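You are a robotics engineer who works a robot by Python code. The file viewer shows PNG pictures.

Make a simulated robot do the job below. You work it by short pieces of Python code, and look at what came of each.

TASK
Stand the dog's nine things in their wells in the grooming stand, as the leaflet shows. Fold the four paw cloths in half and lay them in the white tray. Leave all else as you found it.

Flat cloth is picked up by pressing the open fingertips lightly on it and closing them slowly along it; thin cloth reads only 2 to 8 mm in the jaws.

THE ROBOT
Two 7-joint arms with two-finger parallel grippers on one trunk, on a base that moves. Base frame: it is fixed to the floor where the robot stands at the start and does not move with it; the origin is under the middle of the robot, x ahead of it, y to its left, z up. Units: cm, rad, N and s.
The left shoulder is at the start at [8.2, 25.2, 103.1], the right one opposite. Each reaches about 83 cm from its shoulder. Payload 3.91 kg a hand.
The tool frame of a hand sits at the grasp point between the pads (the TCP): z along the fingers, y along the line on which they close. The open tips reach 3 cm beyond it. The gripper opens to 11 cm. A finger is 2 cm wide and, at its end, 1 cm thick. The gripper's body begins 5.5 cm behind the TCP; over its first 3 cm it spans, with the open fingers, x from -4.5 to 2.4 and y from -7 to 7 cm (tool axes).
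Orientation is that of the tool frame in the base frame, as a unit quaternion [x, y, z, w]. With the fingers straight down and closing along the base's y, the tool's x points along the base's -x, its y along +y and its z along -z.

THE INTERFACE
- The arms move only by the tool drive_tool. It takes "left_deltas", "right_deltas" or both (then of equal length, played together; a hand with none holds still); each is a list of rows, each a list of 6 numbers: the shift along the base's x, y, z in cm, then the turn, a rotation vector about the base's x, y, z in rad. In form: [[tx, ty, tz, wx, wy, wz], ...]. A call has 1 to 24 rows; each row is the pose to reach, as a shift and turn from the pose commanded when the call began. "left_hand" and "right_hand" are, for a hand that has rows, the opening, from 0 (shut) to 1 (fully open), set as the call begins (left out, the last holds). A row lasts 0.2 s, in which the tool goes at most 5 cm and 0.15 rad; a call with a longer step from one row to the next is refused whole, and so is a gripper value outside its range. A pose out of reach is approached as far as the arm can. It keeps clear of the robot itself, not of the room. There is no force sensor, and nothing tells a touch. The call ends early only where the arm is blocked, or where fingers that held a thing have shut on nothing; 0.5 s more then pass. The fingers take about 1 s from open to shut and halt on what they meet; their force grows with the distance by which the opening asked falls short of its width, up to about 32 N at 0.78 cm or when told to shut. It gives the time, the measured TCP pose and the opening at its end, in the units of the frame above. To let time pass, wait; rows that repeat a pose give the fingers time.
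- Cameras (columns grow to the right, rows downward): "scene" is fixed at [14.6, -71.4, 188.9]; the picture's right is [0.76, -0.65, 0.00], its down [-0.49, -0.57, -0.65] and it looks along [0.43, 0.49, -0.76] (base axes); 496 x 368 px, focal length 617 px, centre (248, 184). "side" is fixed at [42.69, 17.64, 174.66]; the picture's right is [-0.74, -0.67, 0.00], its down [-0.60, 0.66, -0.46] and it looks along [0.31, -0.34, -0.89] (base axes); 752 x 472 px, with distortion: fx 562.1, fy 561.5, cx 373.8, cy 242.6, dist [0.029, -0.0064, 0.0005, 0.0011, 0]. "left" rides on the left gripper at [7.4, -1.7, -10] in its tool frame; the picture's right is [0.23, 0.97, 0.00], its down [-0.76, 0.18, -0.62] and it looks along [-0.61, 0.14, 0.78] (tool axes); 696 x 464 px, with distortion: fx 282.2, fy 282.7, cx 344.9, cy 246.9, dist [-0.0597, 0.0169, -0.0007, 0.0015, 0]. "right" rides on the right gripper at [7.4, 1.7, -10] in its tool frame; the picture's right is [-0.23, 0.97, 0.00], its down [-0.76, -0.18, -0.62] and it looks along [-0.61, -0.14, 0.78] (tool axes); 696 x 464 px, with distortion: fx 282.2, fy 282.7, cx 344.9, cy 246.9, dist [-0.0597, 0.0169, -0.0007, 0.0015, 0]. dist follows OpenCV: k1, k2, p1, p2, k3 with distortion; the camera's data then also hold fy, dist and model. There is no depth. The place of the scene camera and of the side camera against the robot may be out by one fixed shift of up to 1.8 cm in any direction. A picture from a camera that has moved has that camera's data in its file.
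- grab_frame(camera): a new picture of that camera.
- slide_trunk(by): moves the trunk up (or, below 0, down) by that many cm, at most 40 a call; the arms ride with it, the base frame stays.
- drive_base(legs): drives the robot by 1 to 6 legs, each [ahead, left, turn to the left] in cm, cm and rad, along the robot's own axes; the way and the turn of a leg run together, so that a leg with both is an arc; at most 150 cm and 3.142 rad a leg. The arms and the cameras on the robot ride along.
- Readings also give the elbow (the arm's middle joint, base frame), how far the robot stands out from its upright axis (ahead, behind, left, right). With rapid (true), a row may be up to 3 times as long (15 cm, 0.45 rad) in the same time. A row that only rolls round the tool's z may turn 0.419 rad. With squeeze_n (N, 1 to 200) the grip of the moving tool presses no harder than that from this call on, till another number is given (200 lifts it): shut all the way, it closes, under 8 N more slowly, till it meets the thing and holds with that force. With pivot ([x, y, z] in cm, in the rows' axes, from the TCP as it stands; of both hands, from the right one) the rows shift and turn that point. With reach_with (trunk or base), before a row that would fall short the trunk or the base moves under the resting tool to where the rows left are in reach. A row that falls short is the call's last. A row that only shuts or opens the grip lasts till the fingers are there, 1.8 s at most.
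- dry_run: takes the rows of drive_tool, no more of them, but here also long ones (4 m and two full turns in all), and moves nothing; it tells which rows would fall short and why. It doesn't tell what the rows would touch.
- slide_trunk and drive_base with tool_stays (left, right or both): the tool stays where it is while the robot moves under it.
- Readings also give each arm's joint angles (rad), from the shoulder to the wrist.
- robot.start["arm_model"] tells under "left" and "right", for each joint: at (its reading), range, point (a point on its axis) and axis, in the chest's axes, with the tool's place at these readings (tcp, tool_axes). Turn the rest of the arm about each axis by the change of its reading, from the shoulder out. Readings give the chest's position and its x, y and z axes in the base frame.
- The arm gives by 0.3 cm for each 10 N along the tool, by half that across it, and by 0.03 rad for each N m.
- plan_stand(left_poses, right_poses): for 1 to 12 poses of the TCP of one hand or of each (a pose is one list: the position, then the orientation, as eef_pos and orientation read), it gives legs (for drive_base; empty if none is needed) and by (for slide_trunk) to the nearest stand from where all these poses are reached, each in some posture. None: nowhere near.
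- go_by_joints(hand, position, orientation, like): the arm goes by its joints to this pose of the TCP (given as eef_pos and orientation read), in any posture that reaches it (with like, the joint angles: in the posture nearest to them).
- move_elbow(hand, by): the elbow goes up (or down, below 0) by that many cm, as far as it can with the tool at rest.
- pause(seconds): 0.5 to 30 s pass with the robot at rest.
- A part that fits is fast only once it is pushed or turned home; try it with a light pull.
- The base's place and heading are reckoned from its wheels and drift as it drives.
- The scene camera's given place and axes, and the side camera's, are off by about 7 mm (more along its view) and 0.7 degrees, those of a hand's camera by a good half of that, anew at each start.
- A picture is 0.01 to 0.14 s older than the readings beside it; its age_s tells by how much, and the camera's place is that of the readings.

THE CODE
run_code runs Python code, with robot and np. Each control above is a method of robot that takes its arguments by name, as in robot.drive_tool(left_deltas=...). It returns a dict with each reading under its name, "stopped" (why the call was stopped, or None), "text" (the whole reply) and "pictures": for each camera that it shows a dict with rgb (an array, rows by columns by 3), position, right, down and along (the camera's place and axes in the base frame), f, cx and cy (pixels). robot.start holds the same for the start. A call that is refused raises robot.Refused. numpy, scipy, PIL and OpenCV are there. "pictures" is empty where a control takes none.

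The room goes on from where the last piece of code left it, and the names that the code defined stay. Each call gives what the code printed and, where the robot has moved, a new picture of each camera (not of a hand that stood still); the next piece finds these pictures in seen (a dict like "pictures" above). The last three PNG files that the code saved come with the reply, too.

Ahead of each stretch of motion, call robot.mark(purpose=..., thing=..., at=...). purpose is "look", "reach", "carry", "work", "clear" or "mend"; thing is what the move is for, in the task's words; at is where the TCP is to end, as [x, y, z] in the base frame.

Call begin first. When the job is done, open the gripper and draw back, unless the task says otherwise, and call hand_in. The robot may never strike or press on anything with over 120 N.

Request:
begin()

```text
The code runs in /workdir/runs/start0.
t: 0.0
left_eef_pos: [46.14, 19.0, 101.33]
left_orientation: [0.0, 1.0, -0.001, 0.004]
left_width: 11.0
left_joint angles: [2.623, 0.757, -1.609, 1.908, -1.171, 1.714, -1.967]
left_elbow: [31.81, 45.9, 114.58]
right_eef_pos: [34.89, -10.7, 100.12]
right_orientation: [0.003, 1.0, 0.001, 0.003]
right_width: 11.0
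right_joint angles: [2.532, 0.588, -1.386, 2.21, 2.044, -1.688, 1.686]
right_elbow: [35.41, -41.2, 114.1]
trunk travel left (down, up): [-29.2, 22.3]
robot x, y, heading: [0.22, 0.69, 0.006]
stands out: [51.0, 32.0, 52.0, 48.0]
chest position: [6.54, -0.01, 104.22]
chest axes: [[0.8286, 0.0, -0.5598], [0.0, 1.0, 0.0], [0.5598, 0.0, 0.8286]]
at 0 s; pictures: scene, right, left, side
```

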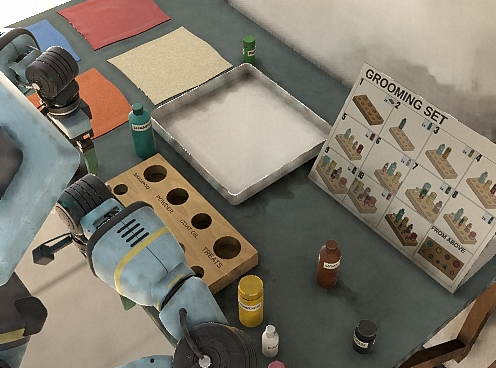

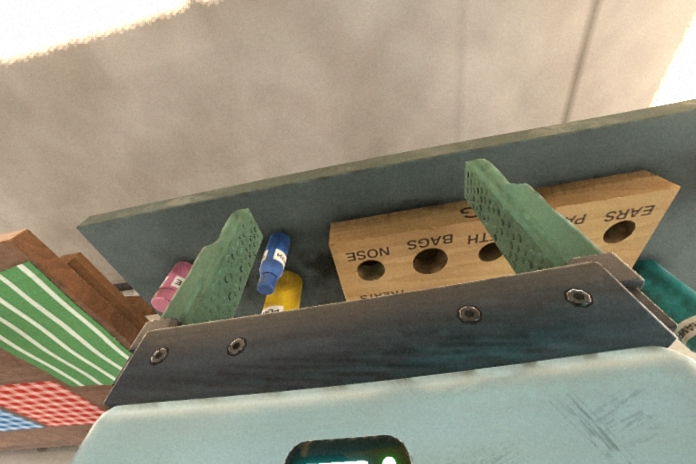

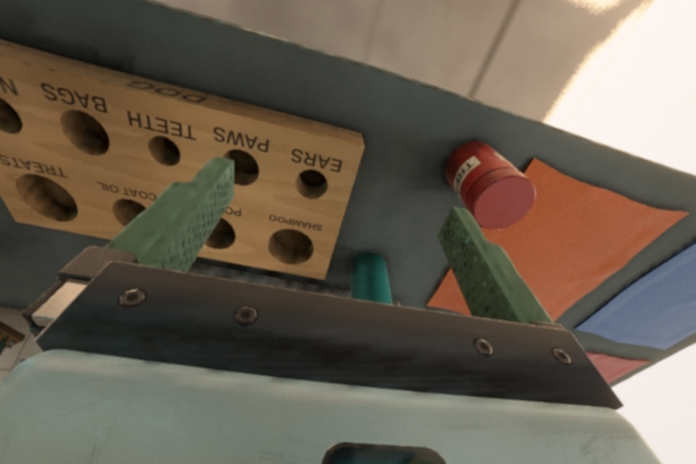

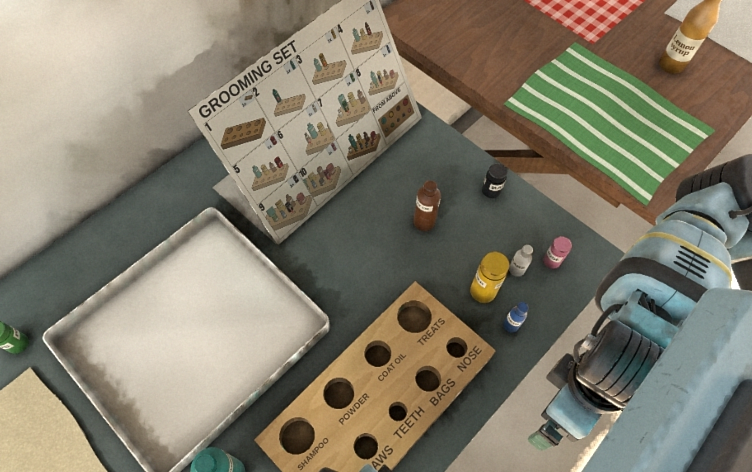

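```python
from PIL import Image
import cv2, os
print(os.getcwd())
S=robot.start
print(S.keys())
for k,v in S['pictures'].items():
    print(k,{a:(b if a!='rgb' else b.shape) for a,b in v.items()})
    Image.fromarray(v['rgb']).save(f'start_{k}.png')
def crop(img,box,s,name):
    im=Image.fromarray(img).crop(box); im=im.resize((int(im.width*s),int(im.height*s)),Image.BICUBIC); im.save(name)
crop(S['pictures']['side']['rgb'],(180,0,440,250),5,'a.png')
crop(S['pictures']['scene']['rgb'],(300,55,496,300),5,'b.png')
crop(S['pictures']['side']['rgb'],(390,150,600,350),5,'c.png')
print(S['arm_model'])
```

```text
/workdir/runs/start0
dict_keys(['stopped', 'text', 't', 'left_eef_pos', 'left_orientation', 'left_width', 'left_joint angles', 'left_elbow', 'right_eef_pos', 'right_orientation', 'right_width', 'right_joint angles', 'right_elbow', 'trunk travel left (down, up)', 'robot x, y, heading', 'stands out', 'chest position', 'chest axes', 'pictures', 'arm_model'])
scene {'position': array([ 14.6, -71.4, 188.9]), 'right': array([ 0.7576, -0.6527,  0.    ]), 'down': array([-0.4948, -0.5743, -0.6522]), 'along': array([ 0.4257,  0.4941, -0.758 ]), 'f': 617.0, 'cx': 248.0, 'cy': 184.0, 'age_s': 0.048, 'rgb': (368, 496, 3)}
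right {'position': array([ 27.53,  -8.98, 110.15]), 'right': array([0.2344, 0.9721, 0.0046]), 'down': array([ 0.7553, -0.1852,  0.6287]), 'along': array([ 0.612 , -0.144 , -0.7777]), 'f': 282.2, 'cx': 344.9, 'cy': 246.9, 'fy': 282.7, 'dist': array([-0.0597,  0.0169, -0.0007,  0.0015,  0.    ]), 'model': 'radial', 'age_s': 0.023, 'rgb': (464, 696, 3)}
left {'position': array([ 38.74,  17.24, 111.27]), 'right': array([-0.2273,  0.9738, -0.0031]), 'down': array([0.7552, 0.1784, 0.6308]), 'along': array([ 0.615 ,  0.141 , -0.7758]), 'f': 282.2, 'cx': 344.9, 'cy': 246.9, 'fy': 282.7, 'dist': array([-0.0597,  0.0169, -0.0007,  0.0015,  0.    ]), 'model': 'radial', 'age_s': 0.021, 'rgb': (464, 696, 3)}
side {'position': array([ 42.69,  17.64, 174.66]), 'right': array([-0.7391, -0.6736,  0.    ]), 'down': array([-0.5989,  0.6572, -0.4575]), 'along': array([ 0.3082, -0.3382, -0.8892]), 'f': 562.1, 'cx': 373.8, 'cy': 242.6, 'fy': 561.5, 'dist': array([ 0.029 , -0.0064,  0.0005,  0.0011,  0.    ]), 'model': 'radial', 'age_s': 0.065, 'rgb': (472, 752, 3)}
{'left': {'at': [2.62288, 0.75677, -1.60832, 1.90817, -1.17077, 1.71374, -1.96646], 'range': [[-1.15192, 2.96706], [-0.40143, 2.56563], [-2.56563, 2.56563], [0.03491, 2.51327], [-2.86234, 2.86234], [-2.00713, 2.00713], [-3.00197, 3.00197]], 'point': [[2.0, 18.2, 0.0], [2.0, 25.2, 0.0], [5.6, 32.06, 6.3], [15.11, 45.87, 22.74], [18.79, 38.12, 28.4], [23.64, 19.05, 35.42], [26.77, 19.04, 30.89]], 'axis': [[0.0, -1.0, 0.0], [-0.8684, 0.0, 0.4958], [-0.3604, -0.6866, -0.6314], [0.8551, 0.0273, -0.5178], [-0.2324, 0.9128, -0.3357], [0.7599, 0.3859, 0.5231], [-0.5677, 0.0021, 0.8232]], 'slides': [False, False, False, False, False, False, False], 'tcp': [34.43, 19.01, 19.78], 'tool_axes': [[-0.8232, -0.0005, -0.5677], [0.0008, 1.0, -0.002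], [0.5677, -0.0021, -0.8232]]}, 'right': {'at': [2.53195, 0.58765, -1.38579, 2.20906, 2.04343, -1.68704, 1.68529], 'range': [[-1.15192, 2.96706], [-0.40143, 2.56563], [-2.56563, 2.56563], [0.03491, 2.51327], [-2.86234, 2.86234], [-2.00713, 2.00713], [-3.00197, 3.00197]], 'point': [[2.0, -18.2, 0.0], [2.0, -25.2, 0.0], [6.76, -30.74, 6.81], [18.34, -41.2, 24.36], [18.26, -31.37, 27.36], [15.03, -10.74, 28.13], [18.14, -10.73, 23.6]], 'axis': [[0.0, -1.0, 0.0], [0.8199, 0.0, -0.5725], [0.4765, -0.5544, 0.6823], [-0.8643, -0.1531, 0.4791], [-0.1545, 0.9873, 0.0369], [0.8196, 0.1072, 0.5628], [0.5659, 0.0018, -0.8245]], 'slides': [False, False, False, False, False, False, False], 'tcp': [25.78, -10.71, 12.47], 'tool_axes': [[-0.8245, 0.0071, -0.5659], [0.0048, 1.0, 0.0055], [0.5659, 0.0018, -0.8245]]}}
at 0 s; pictures: a.png, b.png, c.png
```

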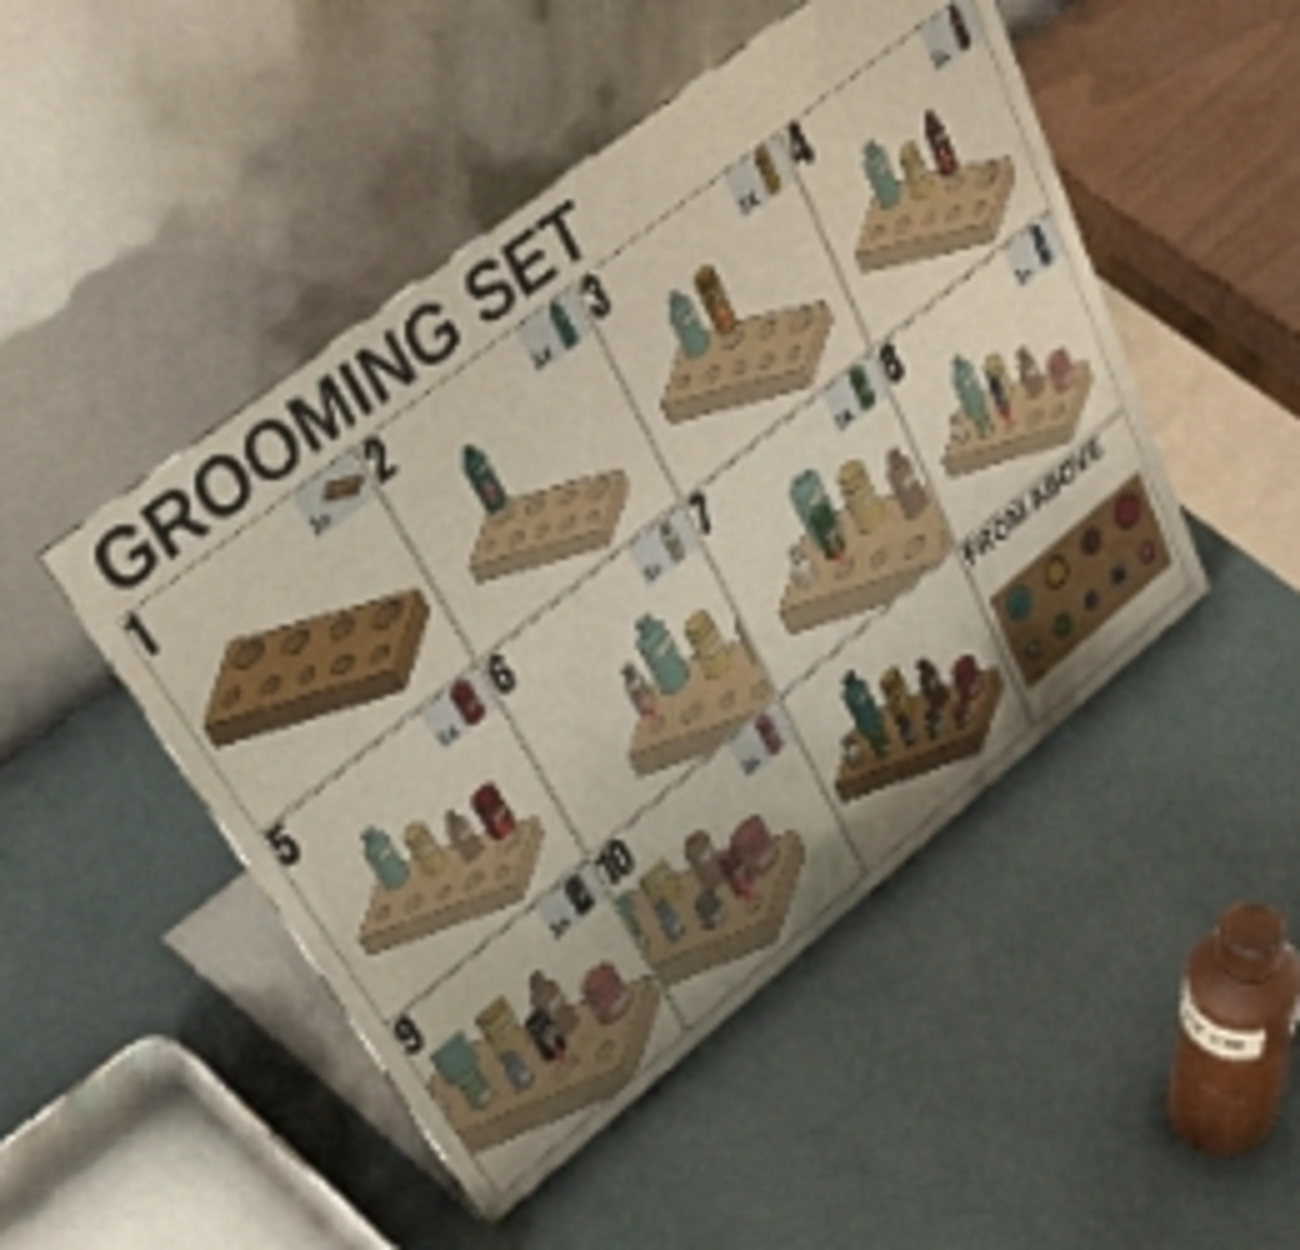

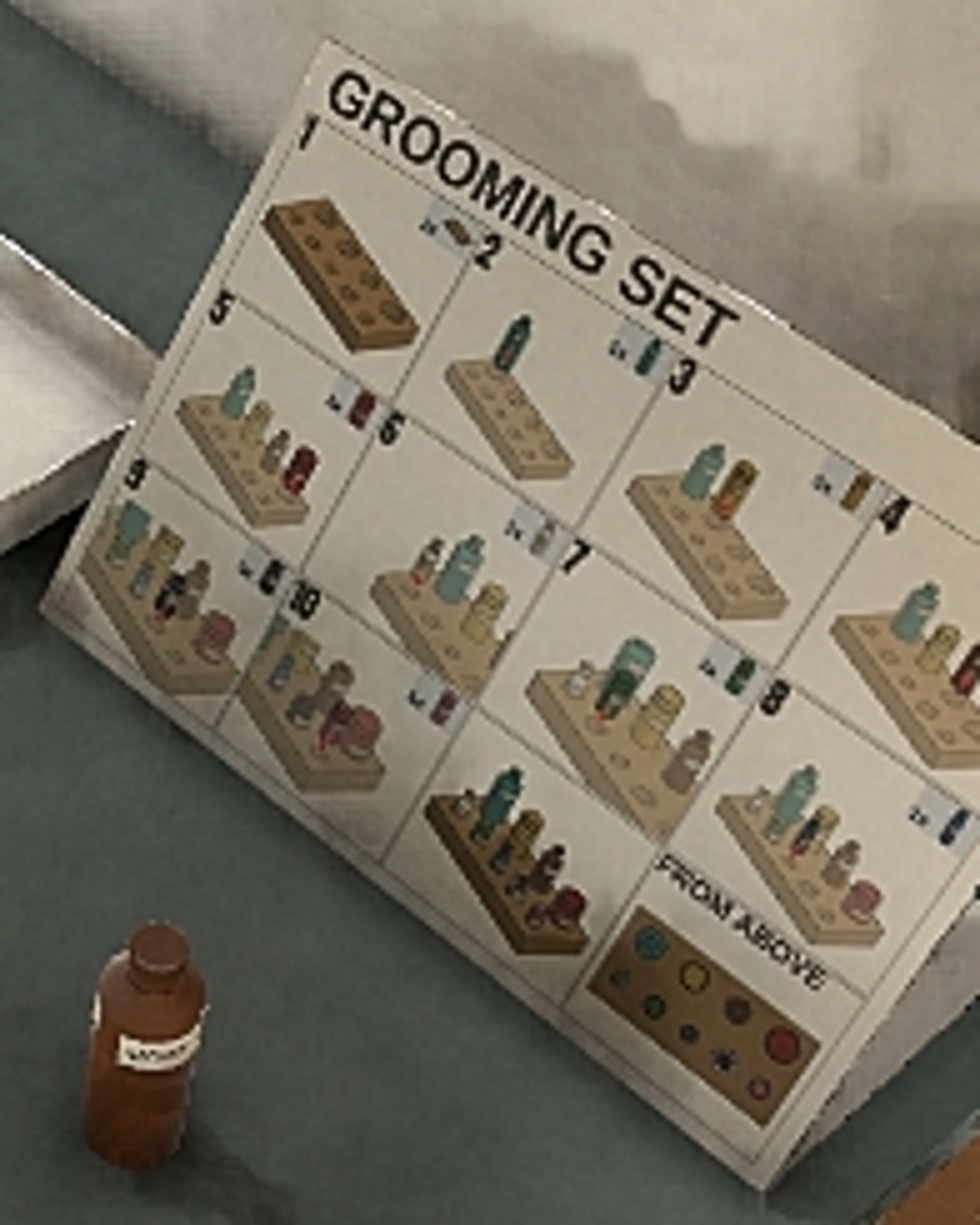

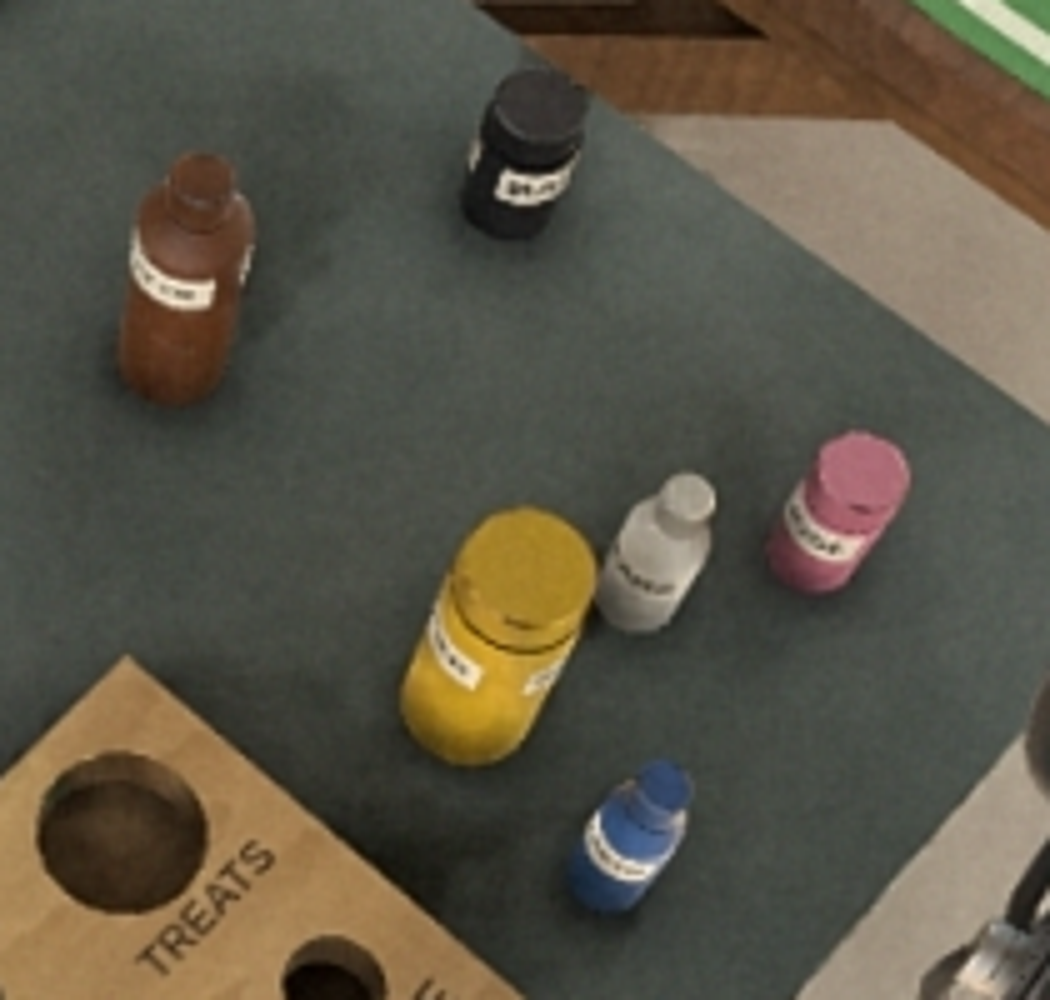

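```python
def grid(img,box,s,name,step=10,pts=None):
    from PIL import ImageDraw
    im=Image.fromarray(img).crop(box); im=im.resize((int(im.width*s),int(im.height*s)),Image.BICUBIC)
    d=ImageDraw.Draw(im)
    for x in range((box[0]//step+1)*step,box[2],step):
        X=(x+0.5-box[0])*s; d.line([(X,0),(X,6)],fill=(255,255,0))
        if x%(2*step)==0: d.text((X-8,8),str(x),fill=(255,255,0))
    for y in range((box[1]//step+1)*step,box[3],step):
        Y=(y+0.5-box[1])*s; d.line([(0,Y),(6,Y)],fill=(255,255,0))
        if y%(2*step)==0: d.text((8,Y-5),str(y),fill=(255,255,0))
    if pts is not None:
        for p in pts:
            X=(p[0]+0.5-box[0])*s;Y=(p[1]+0.5-box[1])*s
            d.ellipse([X-1.5,Y-1.5,X+1.5,Y+1.5],fill=(255,0,255))
    im.save(name)
P0=S['pictures']
grid(P0['side']['rgb'],(180,260,510,472),4,'a.png')
grid(P0['scene']['rgb'],(80,90,300,330),5,'b.png')
grid(P0['left']['rgb'],(0,30,400,330),3.5,'c.png')
```

```text
at 0 s; pictures: a.png, b.png, c.png
```

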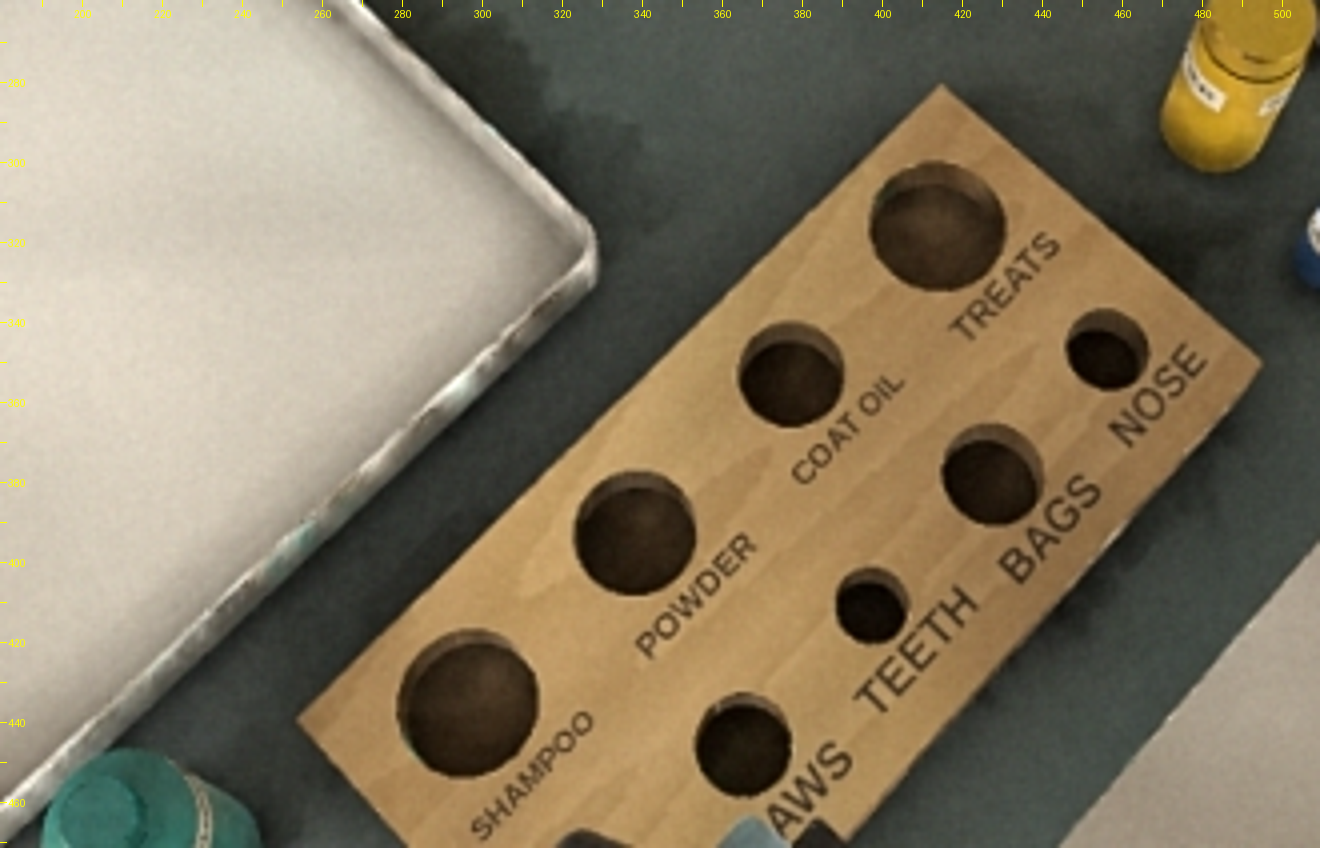

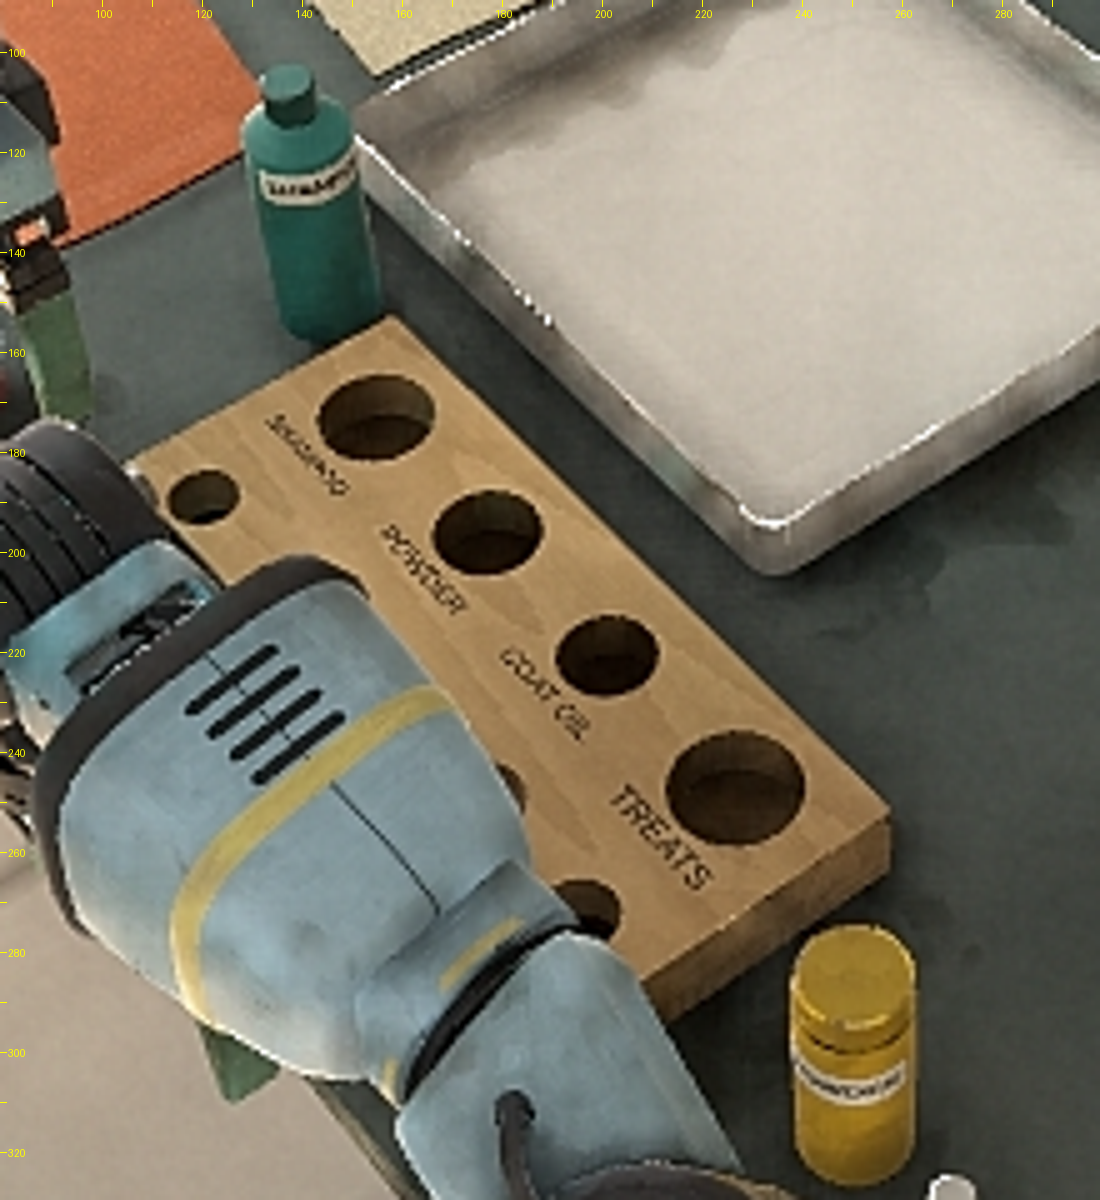

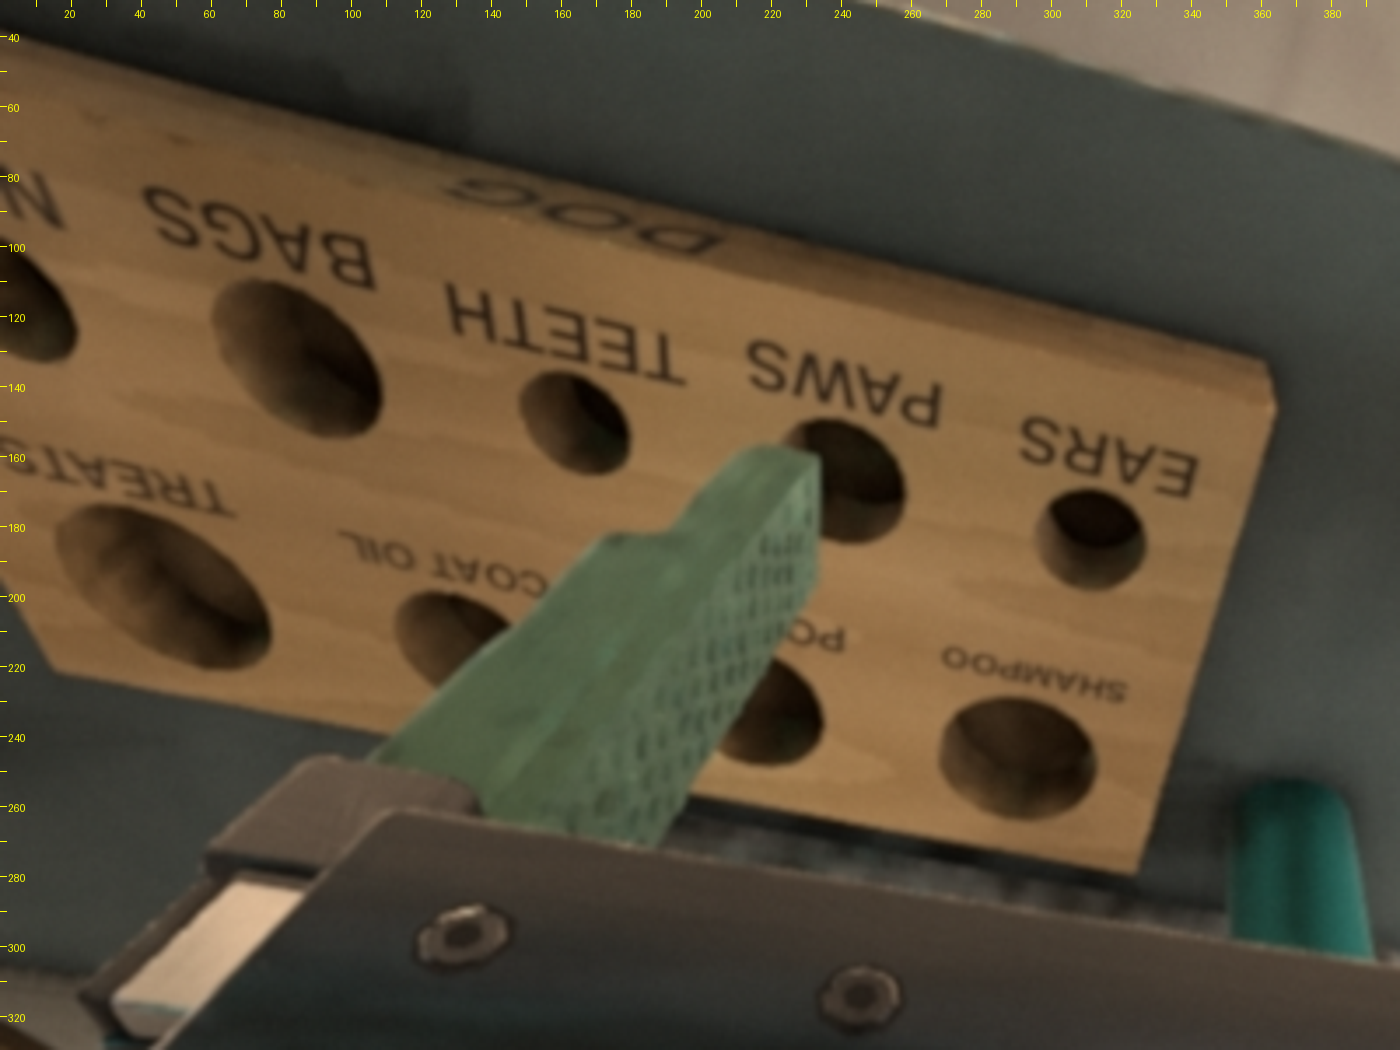

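```python
from scipy.spatial.transform import Rotation as Rot
from scipy.optimize import least_squares
def Kd(c):
    K=np.array([[c['f'],0,c['cx']],[0,c.get('fy',c['f']),c['cy']],[0,0,1.]])
    return K,np.array(c.get('dist',np.zeros(5)),float)
def camR(c): return np.array([c['right'],c['down'],c['along']],float)
def ray(c,uv):
    K,d=Kd(c)
    n=cv2.undistortPointsIter(np.array([[uv]],float),K,d,None,None,(3,50,1e-9))[0,0]
    v=camR(c).T@np.array([n[0],n[1],1.]); return np.array(c['position'],float),v/np.linalg.norm(v)
def onz(c,uv,z):
    o,v=ray(c,uv); return o+v*(z-o[2])/v[2]
def proj(c,P):
    P=np.atleast_2d(np.array(P,float)); K,d=Kd(c)
    Q=(P-np.array(c['position']))@camR(c).T
    x=Q[:,0]/Q[:,2];y=Q[:,1]/Q[:,2];r2=x*x+y*y
    k=1+d[0]*r2+d[1]*r2**2+d[4]*r2**3
    xd=x*k+2*d[2]*x*y+d[3]*(r2+2*x*x); yd=y*k+d[2]*(r2+2*y*y)+2*d[3]*x*y
    return np.c_[K[0,0]*xd+K[0,2],K[1,1]*yd+K[1,2]]
def tri(obs):
    A=np.zeros((3,3));b=np.zeros(3);rs=[]
    for c,uv in obs:
        o,v=ray(c,uv);M=np.eye(3)-np.outer(v,v);A+=M;b+=M@o;rs.append((o,M))
    p=np.linalg.solve(A,b); return p,[round(float(np.linalg.norm(M@(p-o))),2) for o,M in rs]
np.set_printoptions(precision=2,suppress=True,linewidth=160)
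def g(box,s): return lambda X,Y:(box[0]+X/s-0.5,box[1]+Y/s-0.5)
a=g((180,260),4);b=g((80,90),5);c=g((0,30),3.5)
obs={
'shampoo':dict(side=a(468,703),scene=b(376,417),left=c(1018,758)),
'powder':dict(side=a(635,533),scene=b(488,532)),
'oil':dict(side=a(791,374),scene=b(607,655)),
'treats':dict(side=a(938,226),scene=b(735,788),left=c(163,587)),
'ears':dict(scene=b(204,497),left=c(1090,540),right=(619.5,231.5)),
'paws':dict(side=a(743,745)),
'teeth':dict(side=a(872,606),left=c(575,423)),
'bags':dict(side=a(992,474),left=c(297,359),right=(430,261)),
'nose':dict(side=a(1107,349),right=(370.5,270)),
'c_fl':dict(side=a(296,719),scene=b(391,315),left=c(1137,873)),
'c_fr':dict(side=a(941,84),scene=b(891,811),left=c(55,670)),
'c_nr':dict(side=a(1264,364),right=(329.5,240)),
}
for k,o in obs.items():
    if len(o)>1: print(k,*tri([(P0[n],uv) for n,uv in o.items()]))
grid(P0['right']['rgb'],(130,150,696,350),2.5,'a.png')
grid(P0['left']['rgb'],(340,100,696,400),3.5,'b.png')
grid(P0['scene']['rgb'],(0,0,280,200),4.5,'c.png')
```

```text
shampoo [60.99 15.37 82.99] [0.52, 1.14, 1.28]
powder [60.65  6.55 81.25] [0.07, 0.07]
oil [60.34 -2.64 81.48] [0.07, 0.07]
treats [ 59.91 -12.05  83.7 ] [0.87, 1.01, 1.17]
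ears [51.98 16.29 84.46] [1.85, 0.71, 1.25]
teeth [51.17  3.07 86.45] [0.06, 0.06]
bags [51.15 -4.24 85.79] [0.19, 0.15, 0.13]
nose [ 50.87 -11.26  85.71] [0.11, 0.11]
c_fl [65.31 20.31 83.3 ] [0.4, 1.38, 1.4]
c_fr [ 64.1  -17.1   83.82] [0.86, 1.13, 1.29]
c_nr [ 45.8  -15.07  85.22] [0.04, 0.04]
at 0 s; pictures: a.png, b.png, c.png
```

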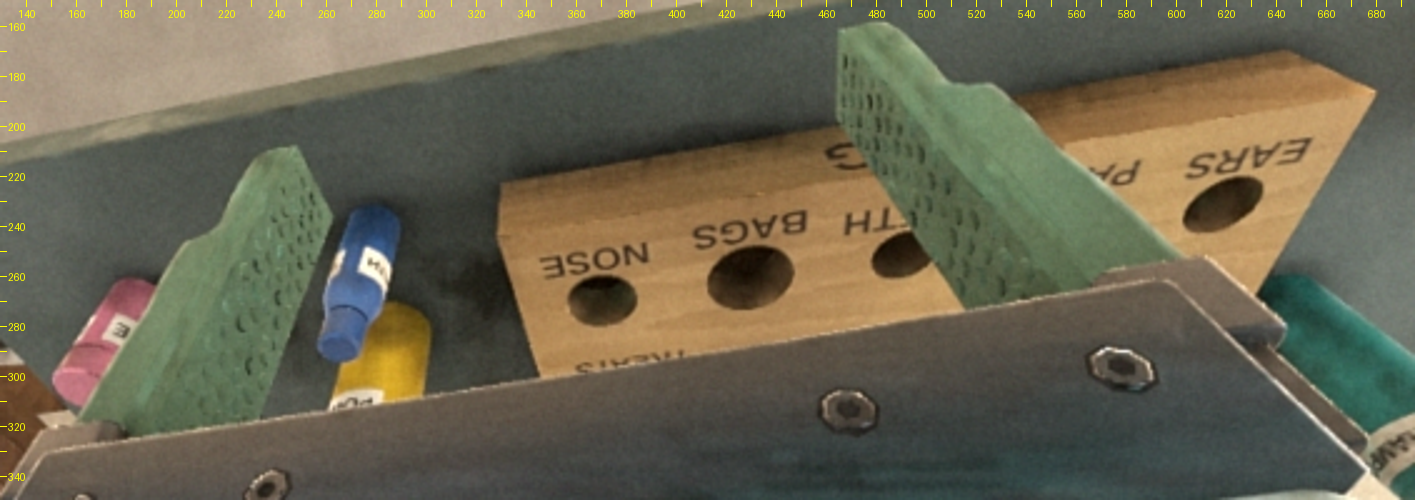

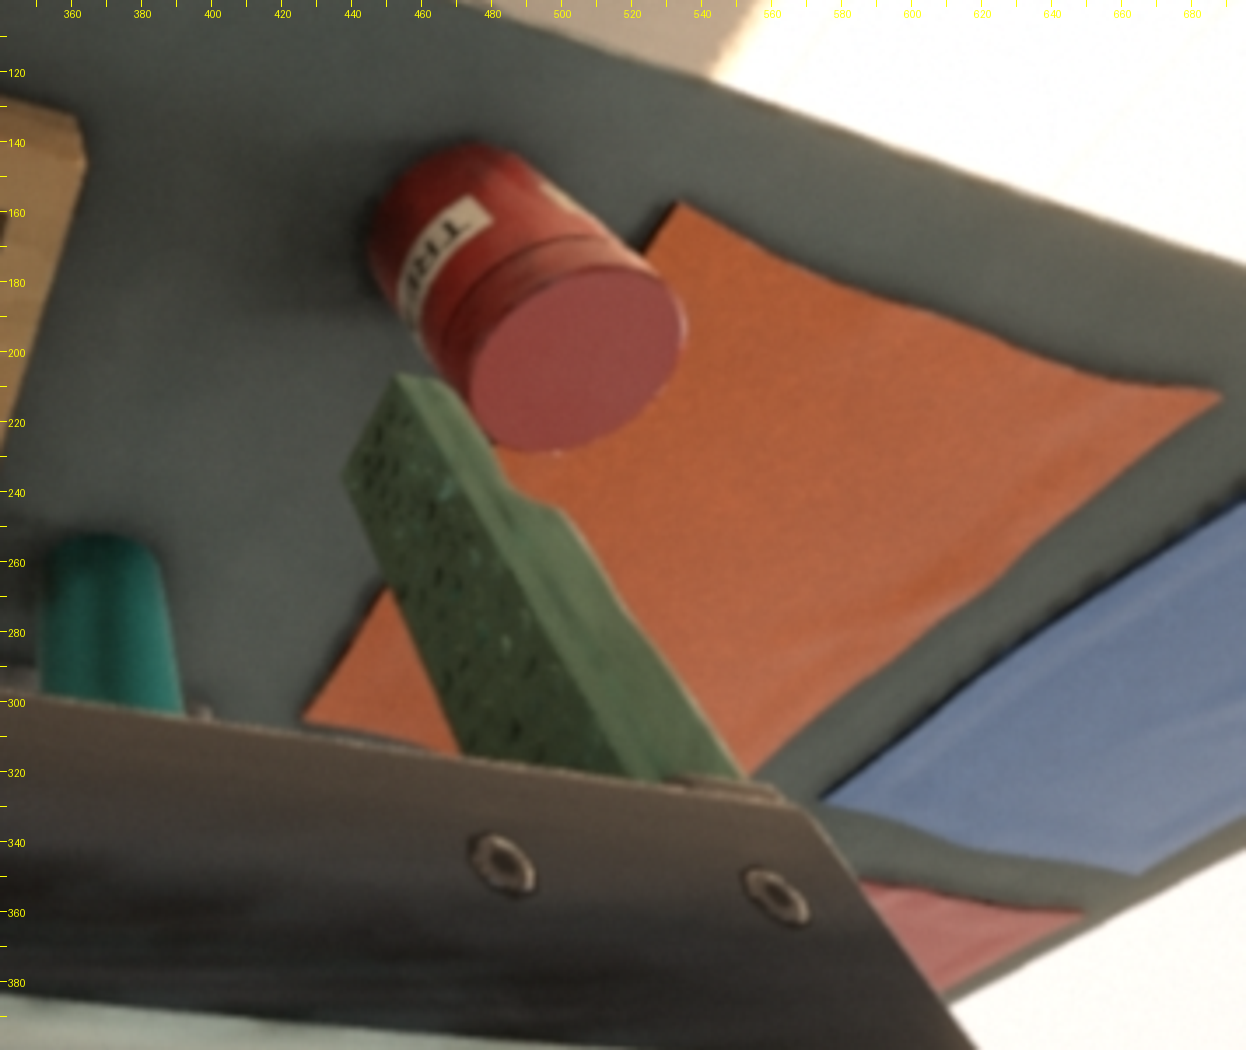

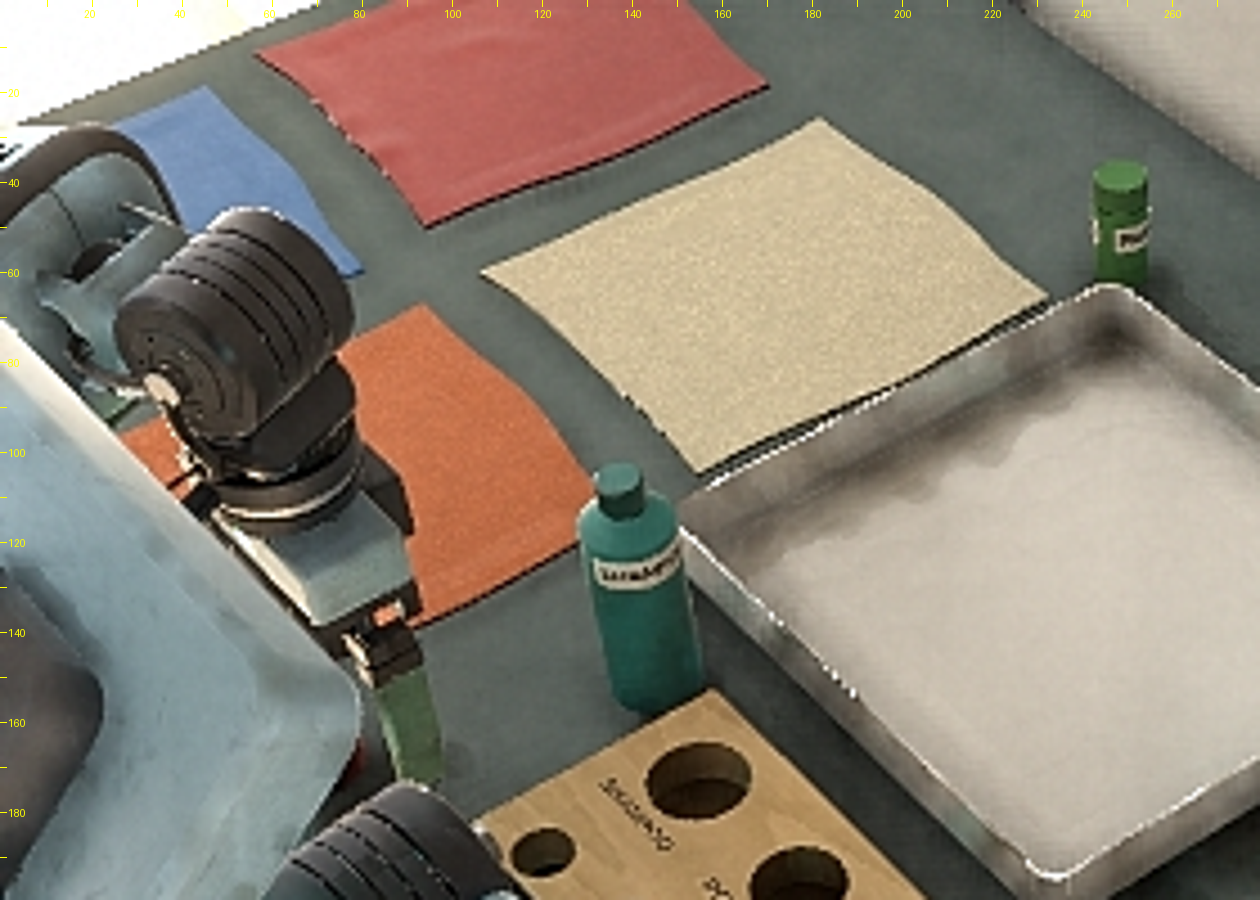

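```python
def toolpose(r,h): return np.array(r[h+'_eef_pos'],float),Rot.from_quat(r[h+'_orientation'])
def tipsL(w): return np.array([[sx,sy*w/2,3] for sy in(-1,1) for sx in(1,-1)],float)
for h in('left','right'):
    p,R=toolpose(S,h); T=R.apply(tipsL(11))+p
    print(h,proj(P0[h],T)); print(' scene',proj(P0['scene'],T).tolist(),' side',proj(P0['side'],T).tolist())
    print(R.inv().apply(P0[h]['position']-p), R.inv().apply(camR(P0[h])).round(4).tolist())
def multi(items,name):
    ims=[]
    for img,box,s,pts in items:
        grid(img,box,s,'tmp.png',pts=pts,step=5 if s>=7 else 10); ims.append(Image.open('tmp.png').copy())
    W=sum(i.width for i in ims);H=max(i.height for i in ims);o=Image.new('RGB',(W,H));x=0
    for i in ims:o.paste(i,(x,0));x+=i.width
    os.remove('tmp.png');o.save(name)
p,R=toolpose(S,'left');TL=R.apply(tipsL(11))+p
p,R=toolpose(S,'right');TR=R.apply(tipsL(11))+p
multi([(P0['left']['rgb'],(180,140,260,240),8,proj(P0['left'],TL)),(P0['left']['rgb'],(420,180,500,280),8,proj(P0['left'],TL))],'a.png')
multi([(P0['right']['rgb'],(200,180,280,280),8,proj(P0['right'],TR)),(P0['right']['rgb'],(440,140,520,240),8,proj(P0['right'],TR))],'b.png')
multi([(P0['scene']['rgb'],(65,130,115,190),9,proj(P0['scene'],TL)),(P0['scene']['rgb'],(105,270,155,330),9,proj(P0['scene'],TR)),(P0['side']['rgb'],(515,400,575,460),9,proj(P0['side'],TR))],'c.png')
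```

```text
left [[240.17 164.44]
 [239.9  200.04]
 [450.13 209.  ]
 [434.64 238.08]]
 scene [[86.99478992159024, 159.9904800697758], [95.59261222596817, 155.19436908463285], [59.471999329034475, 130.87160314724787], [67.88679302516712, 126.46491738449396]]  side [[381.70288997507305, 490.3275303395343], [369.7966115723932, 478.4482950154517], [318.87763143746605, 566.9710464648782], [306.87068063145205, 553.6588621708155]]
[  7.32  -1.78 -10.  ] [[0.2273, 0.9738, -0.0007], [-0.7602, 0.1771, -0.6251], [-0.6088, 0.1426, 0.7804]]
right [[241.49 208.31]
 [256.77 237.31]
 [450.93 163.09]
 [451.13 198.73]]
 scene [[122.13042489322221, 293.37000718528213], [131.99738922582515, 286.73570602475155], [88.52880507010207, 252.44841272102667], [98.16554885584719, 246.4459603730371]]  side [[587.3288058901818, 377.4662533646379], [574.8890009949757, 367.5799362454089], [541.042681670725, 439.138504008081], [528.3916735165949, 428.20752956379545]]
[  7.31   1.7  -10.07] [[-0.2286, 0.9735, -0.0013], [-0.7602, -0.1794, -0.6245], [-0.6082, -0.1419, 0.7811]]
at 0 s; pictures: a.png, b.png, c.png
```

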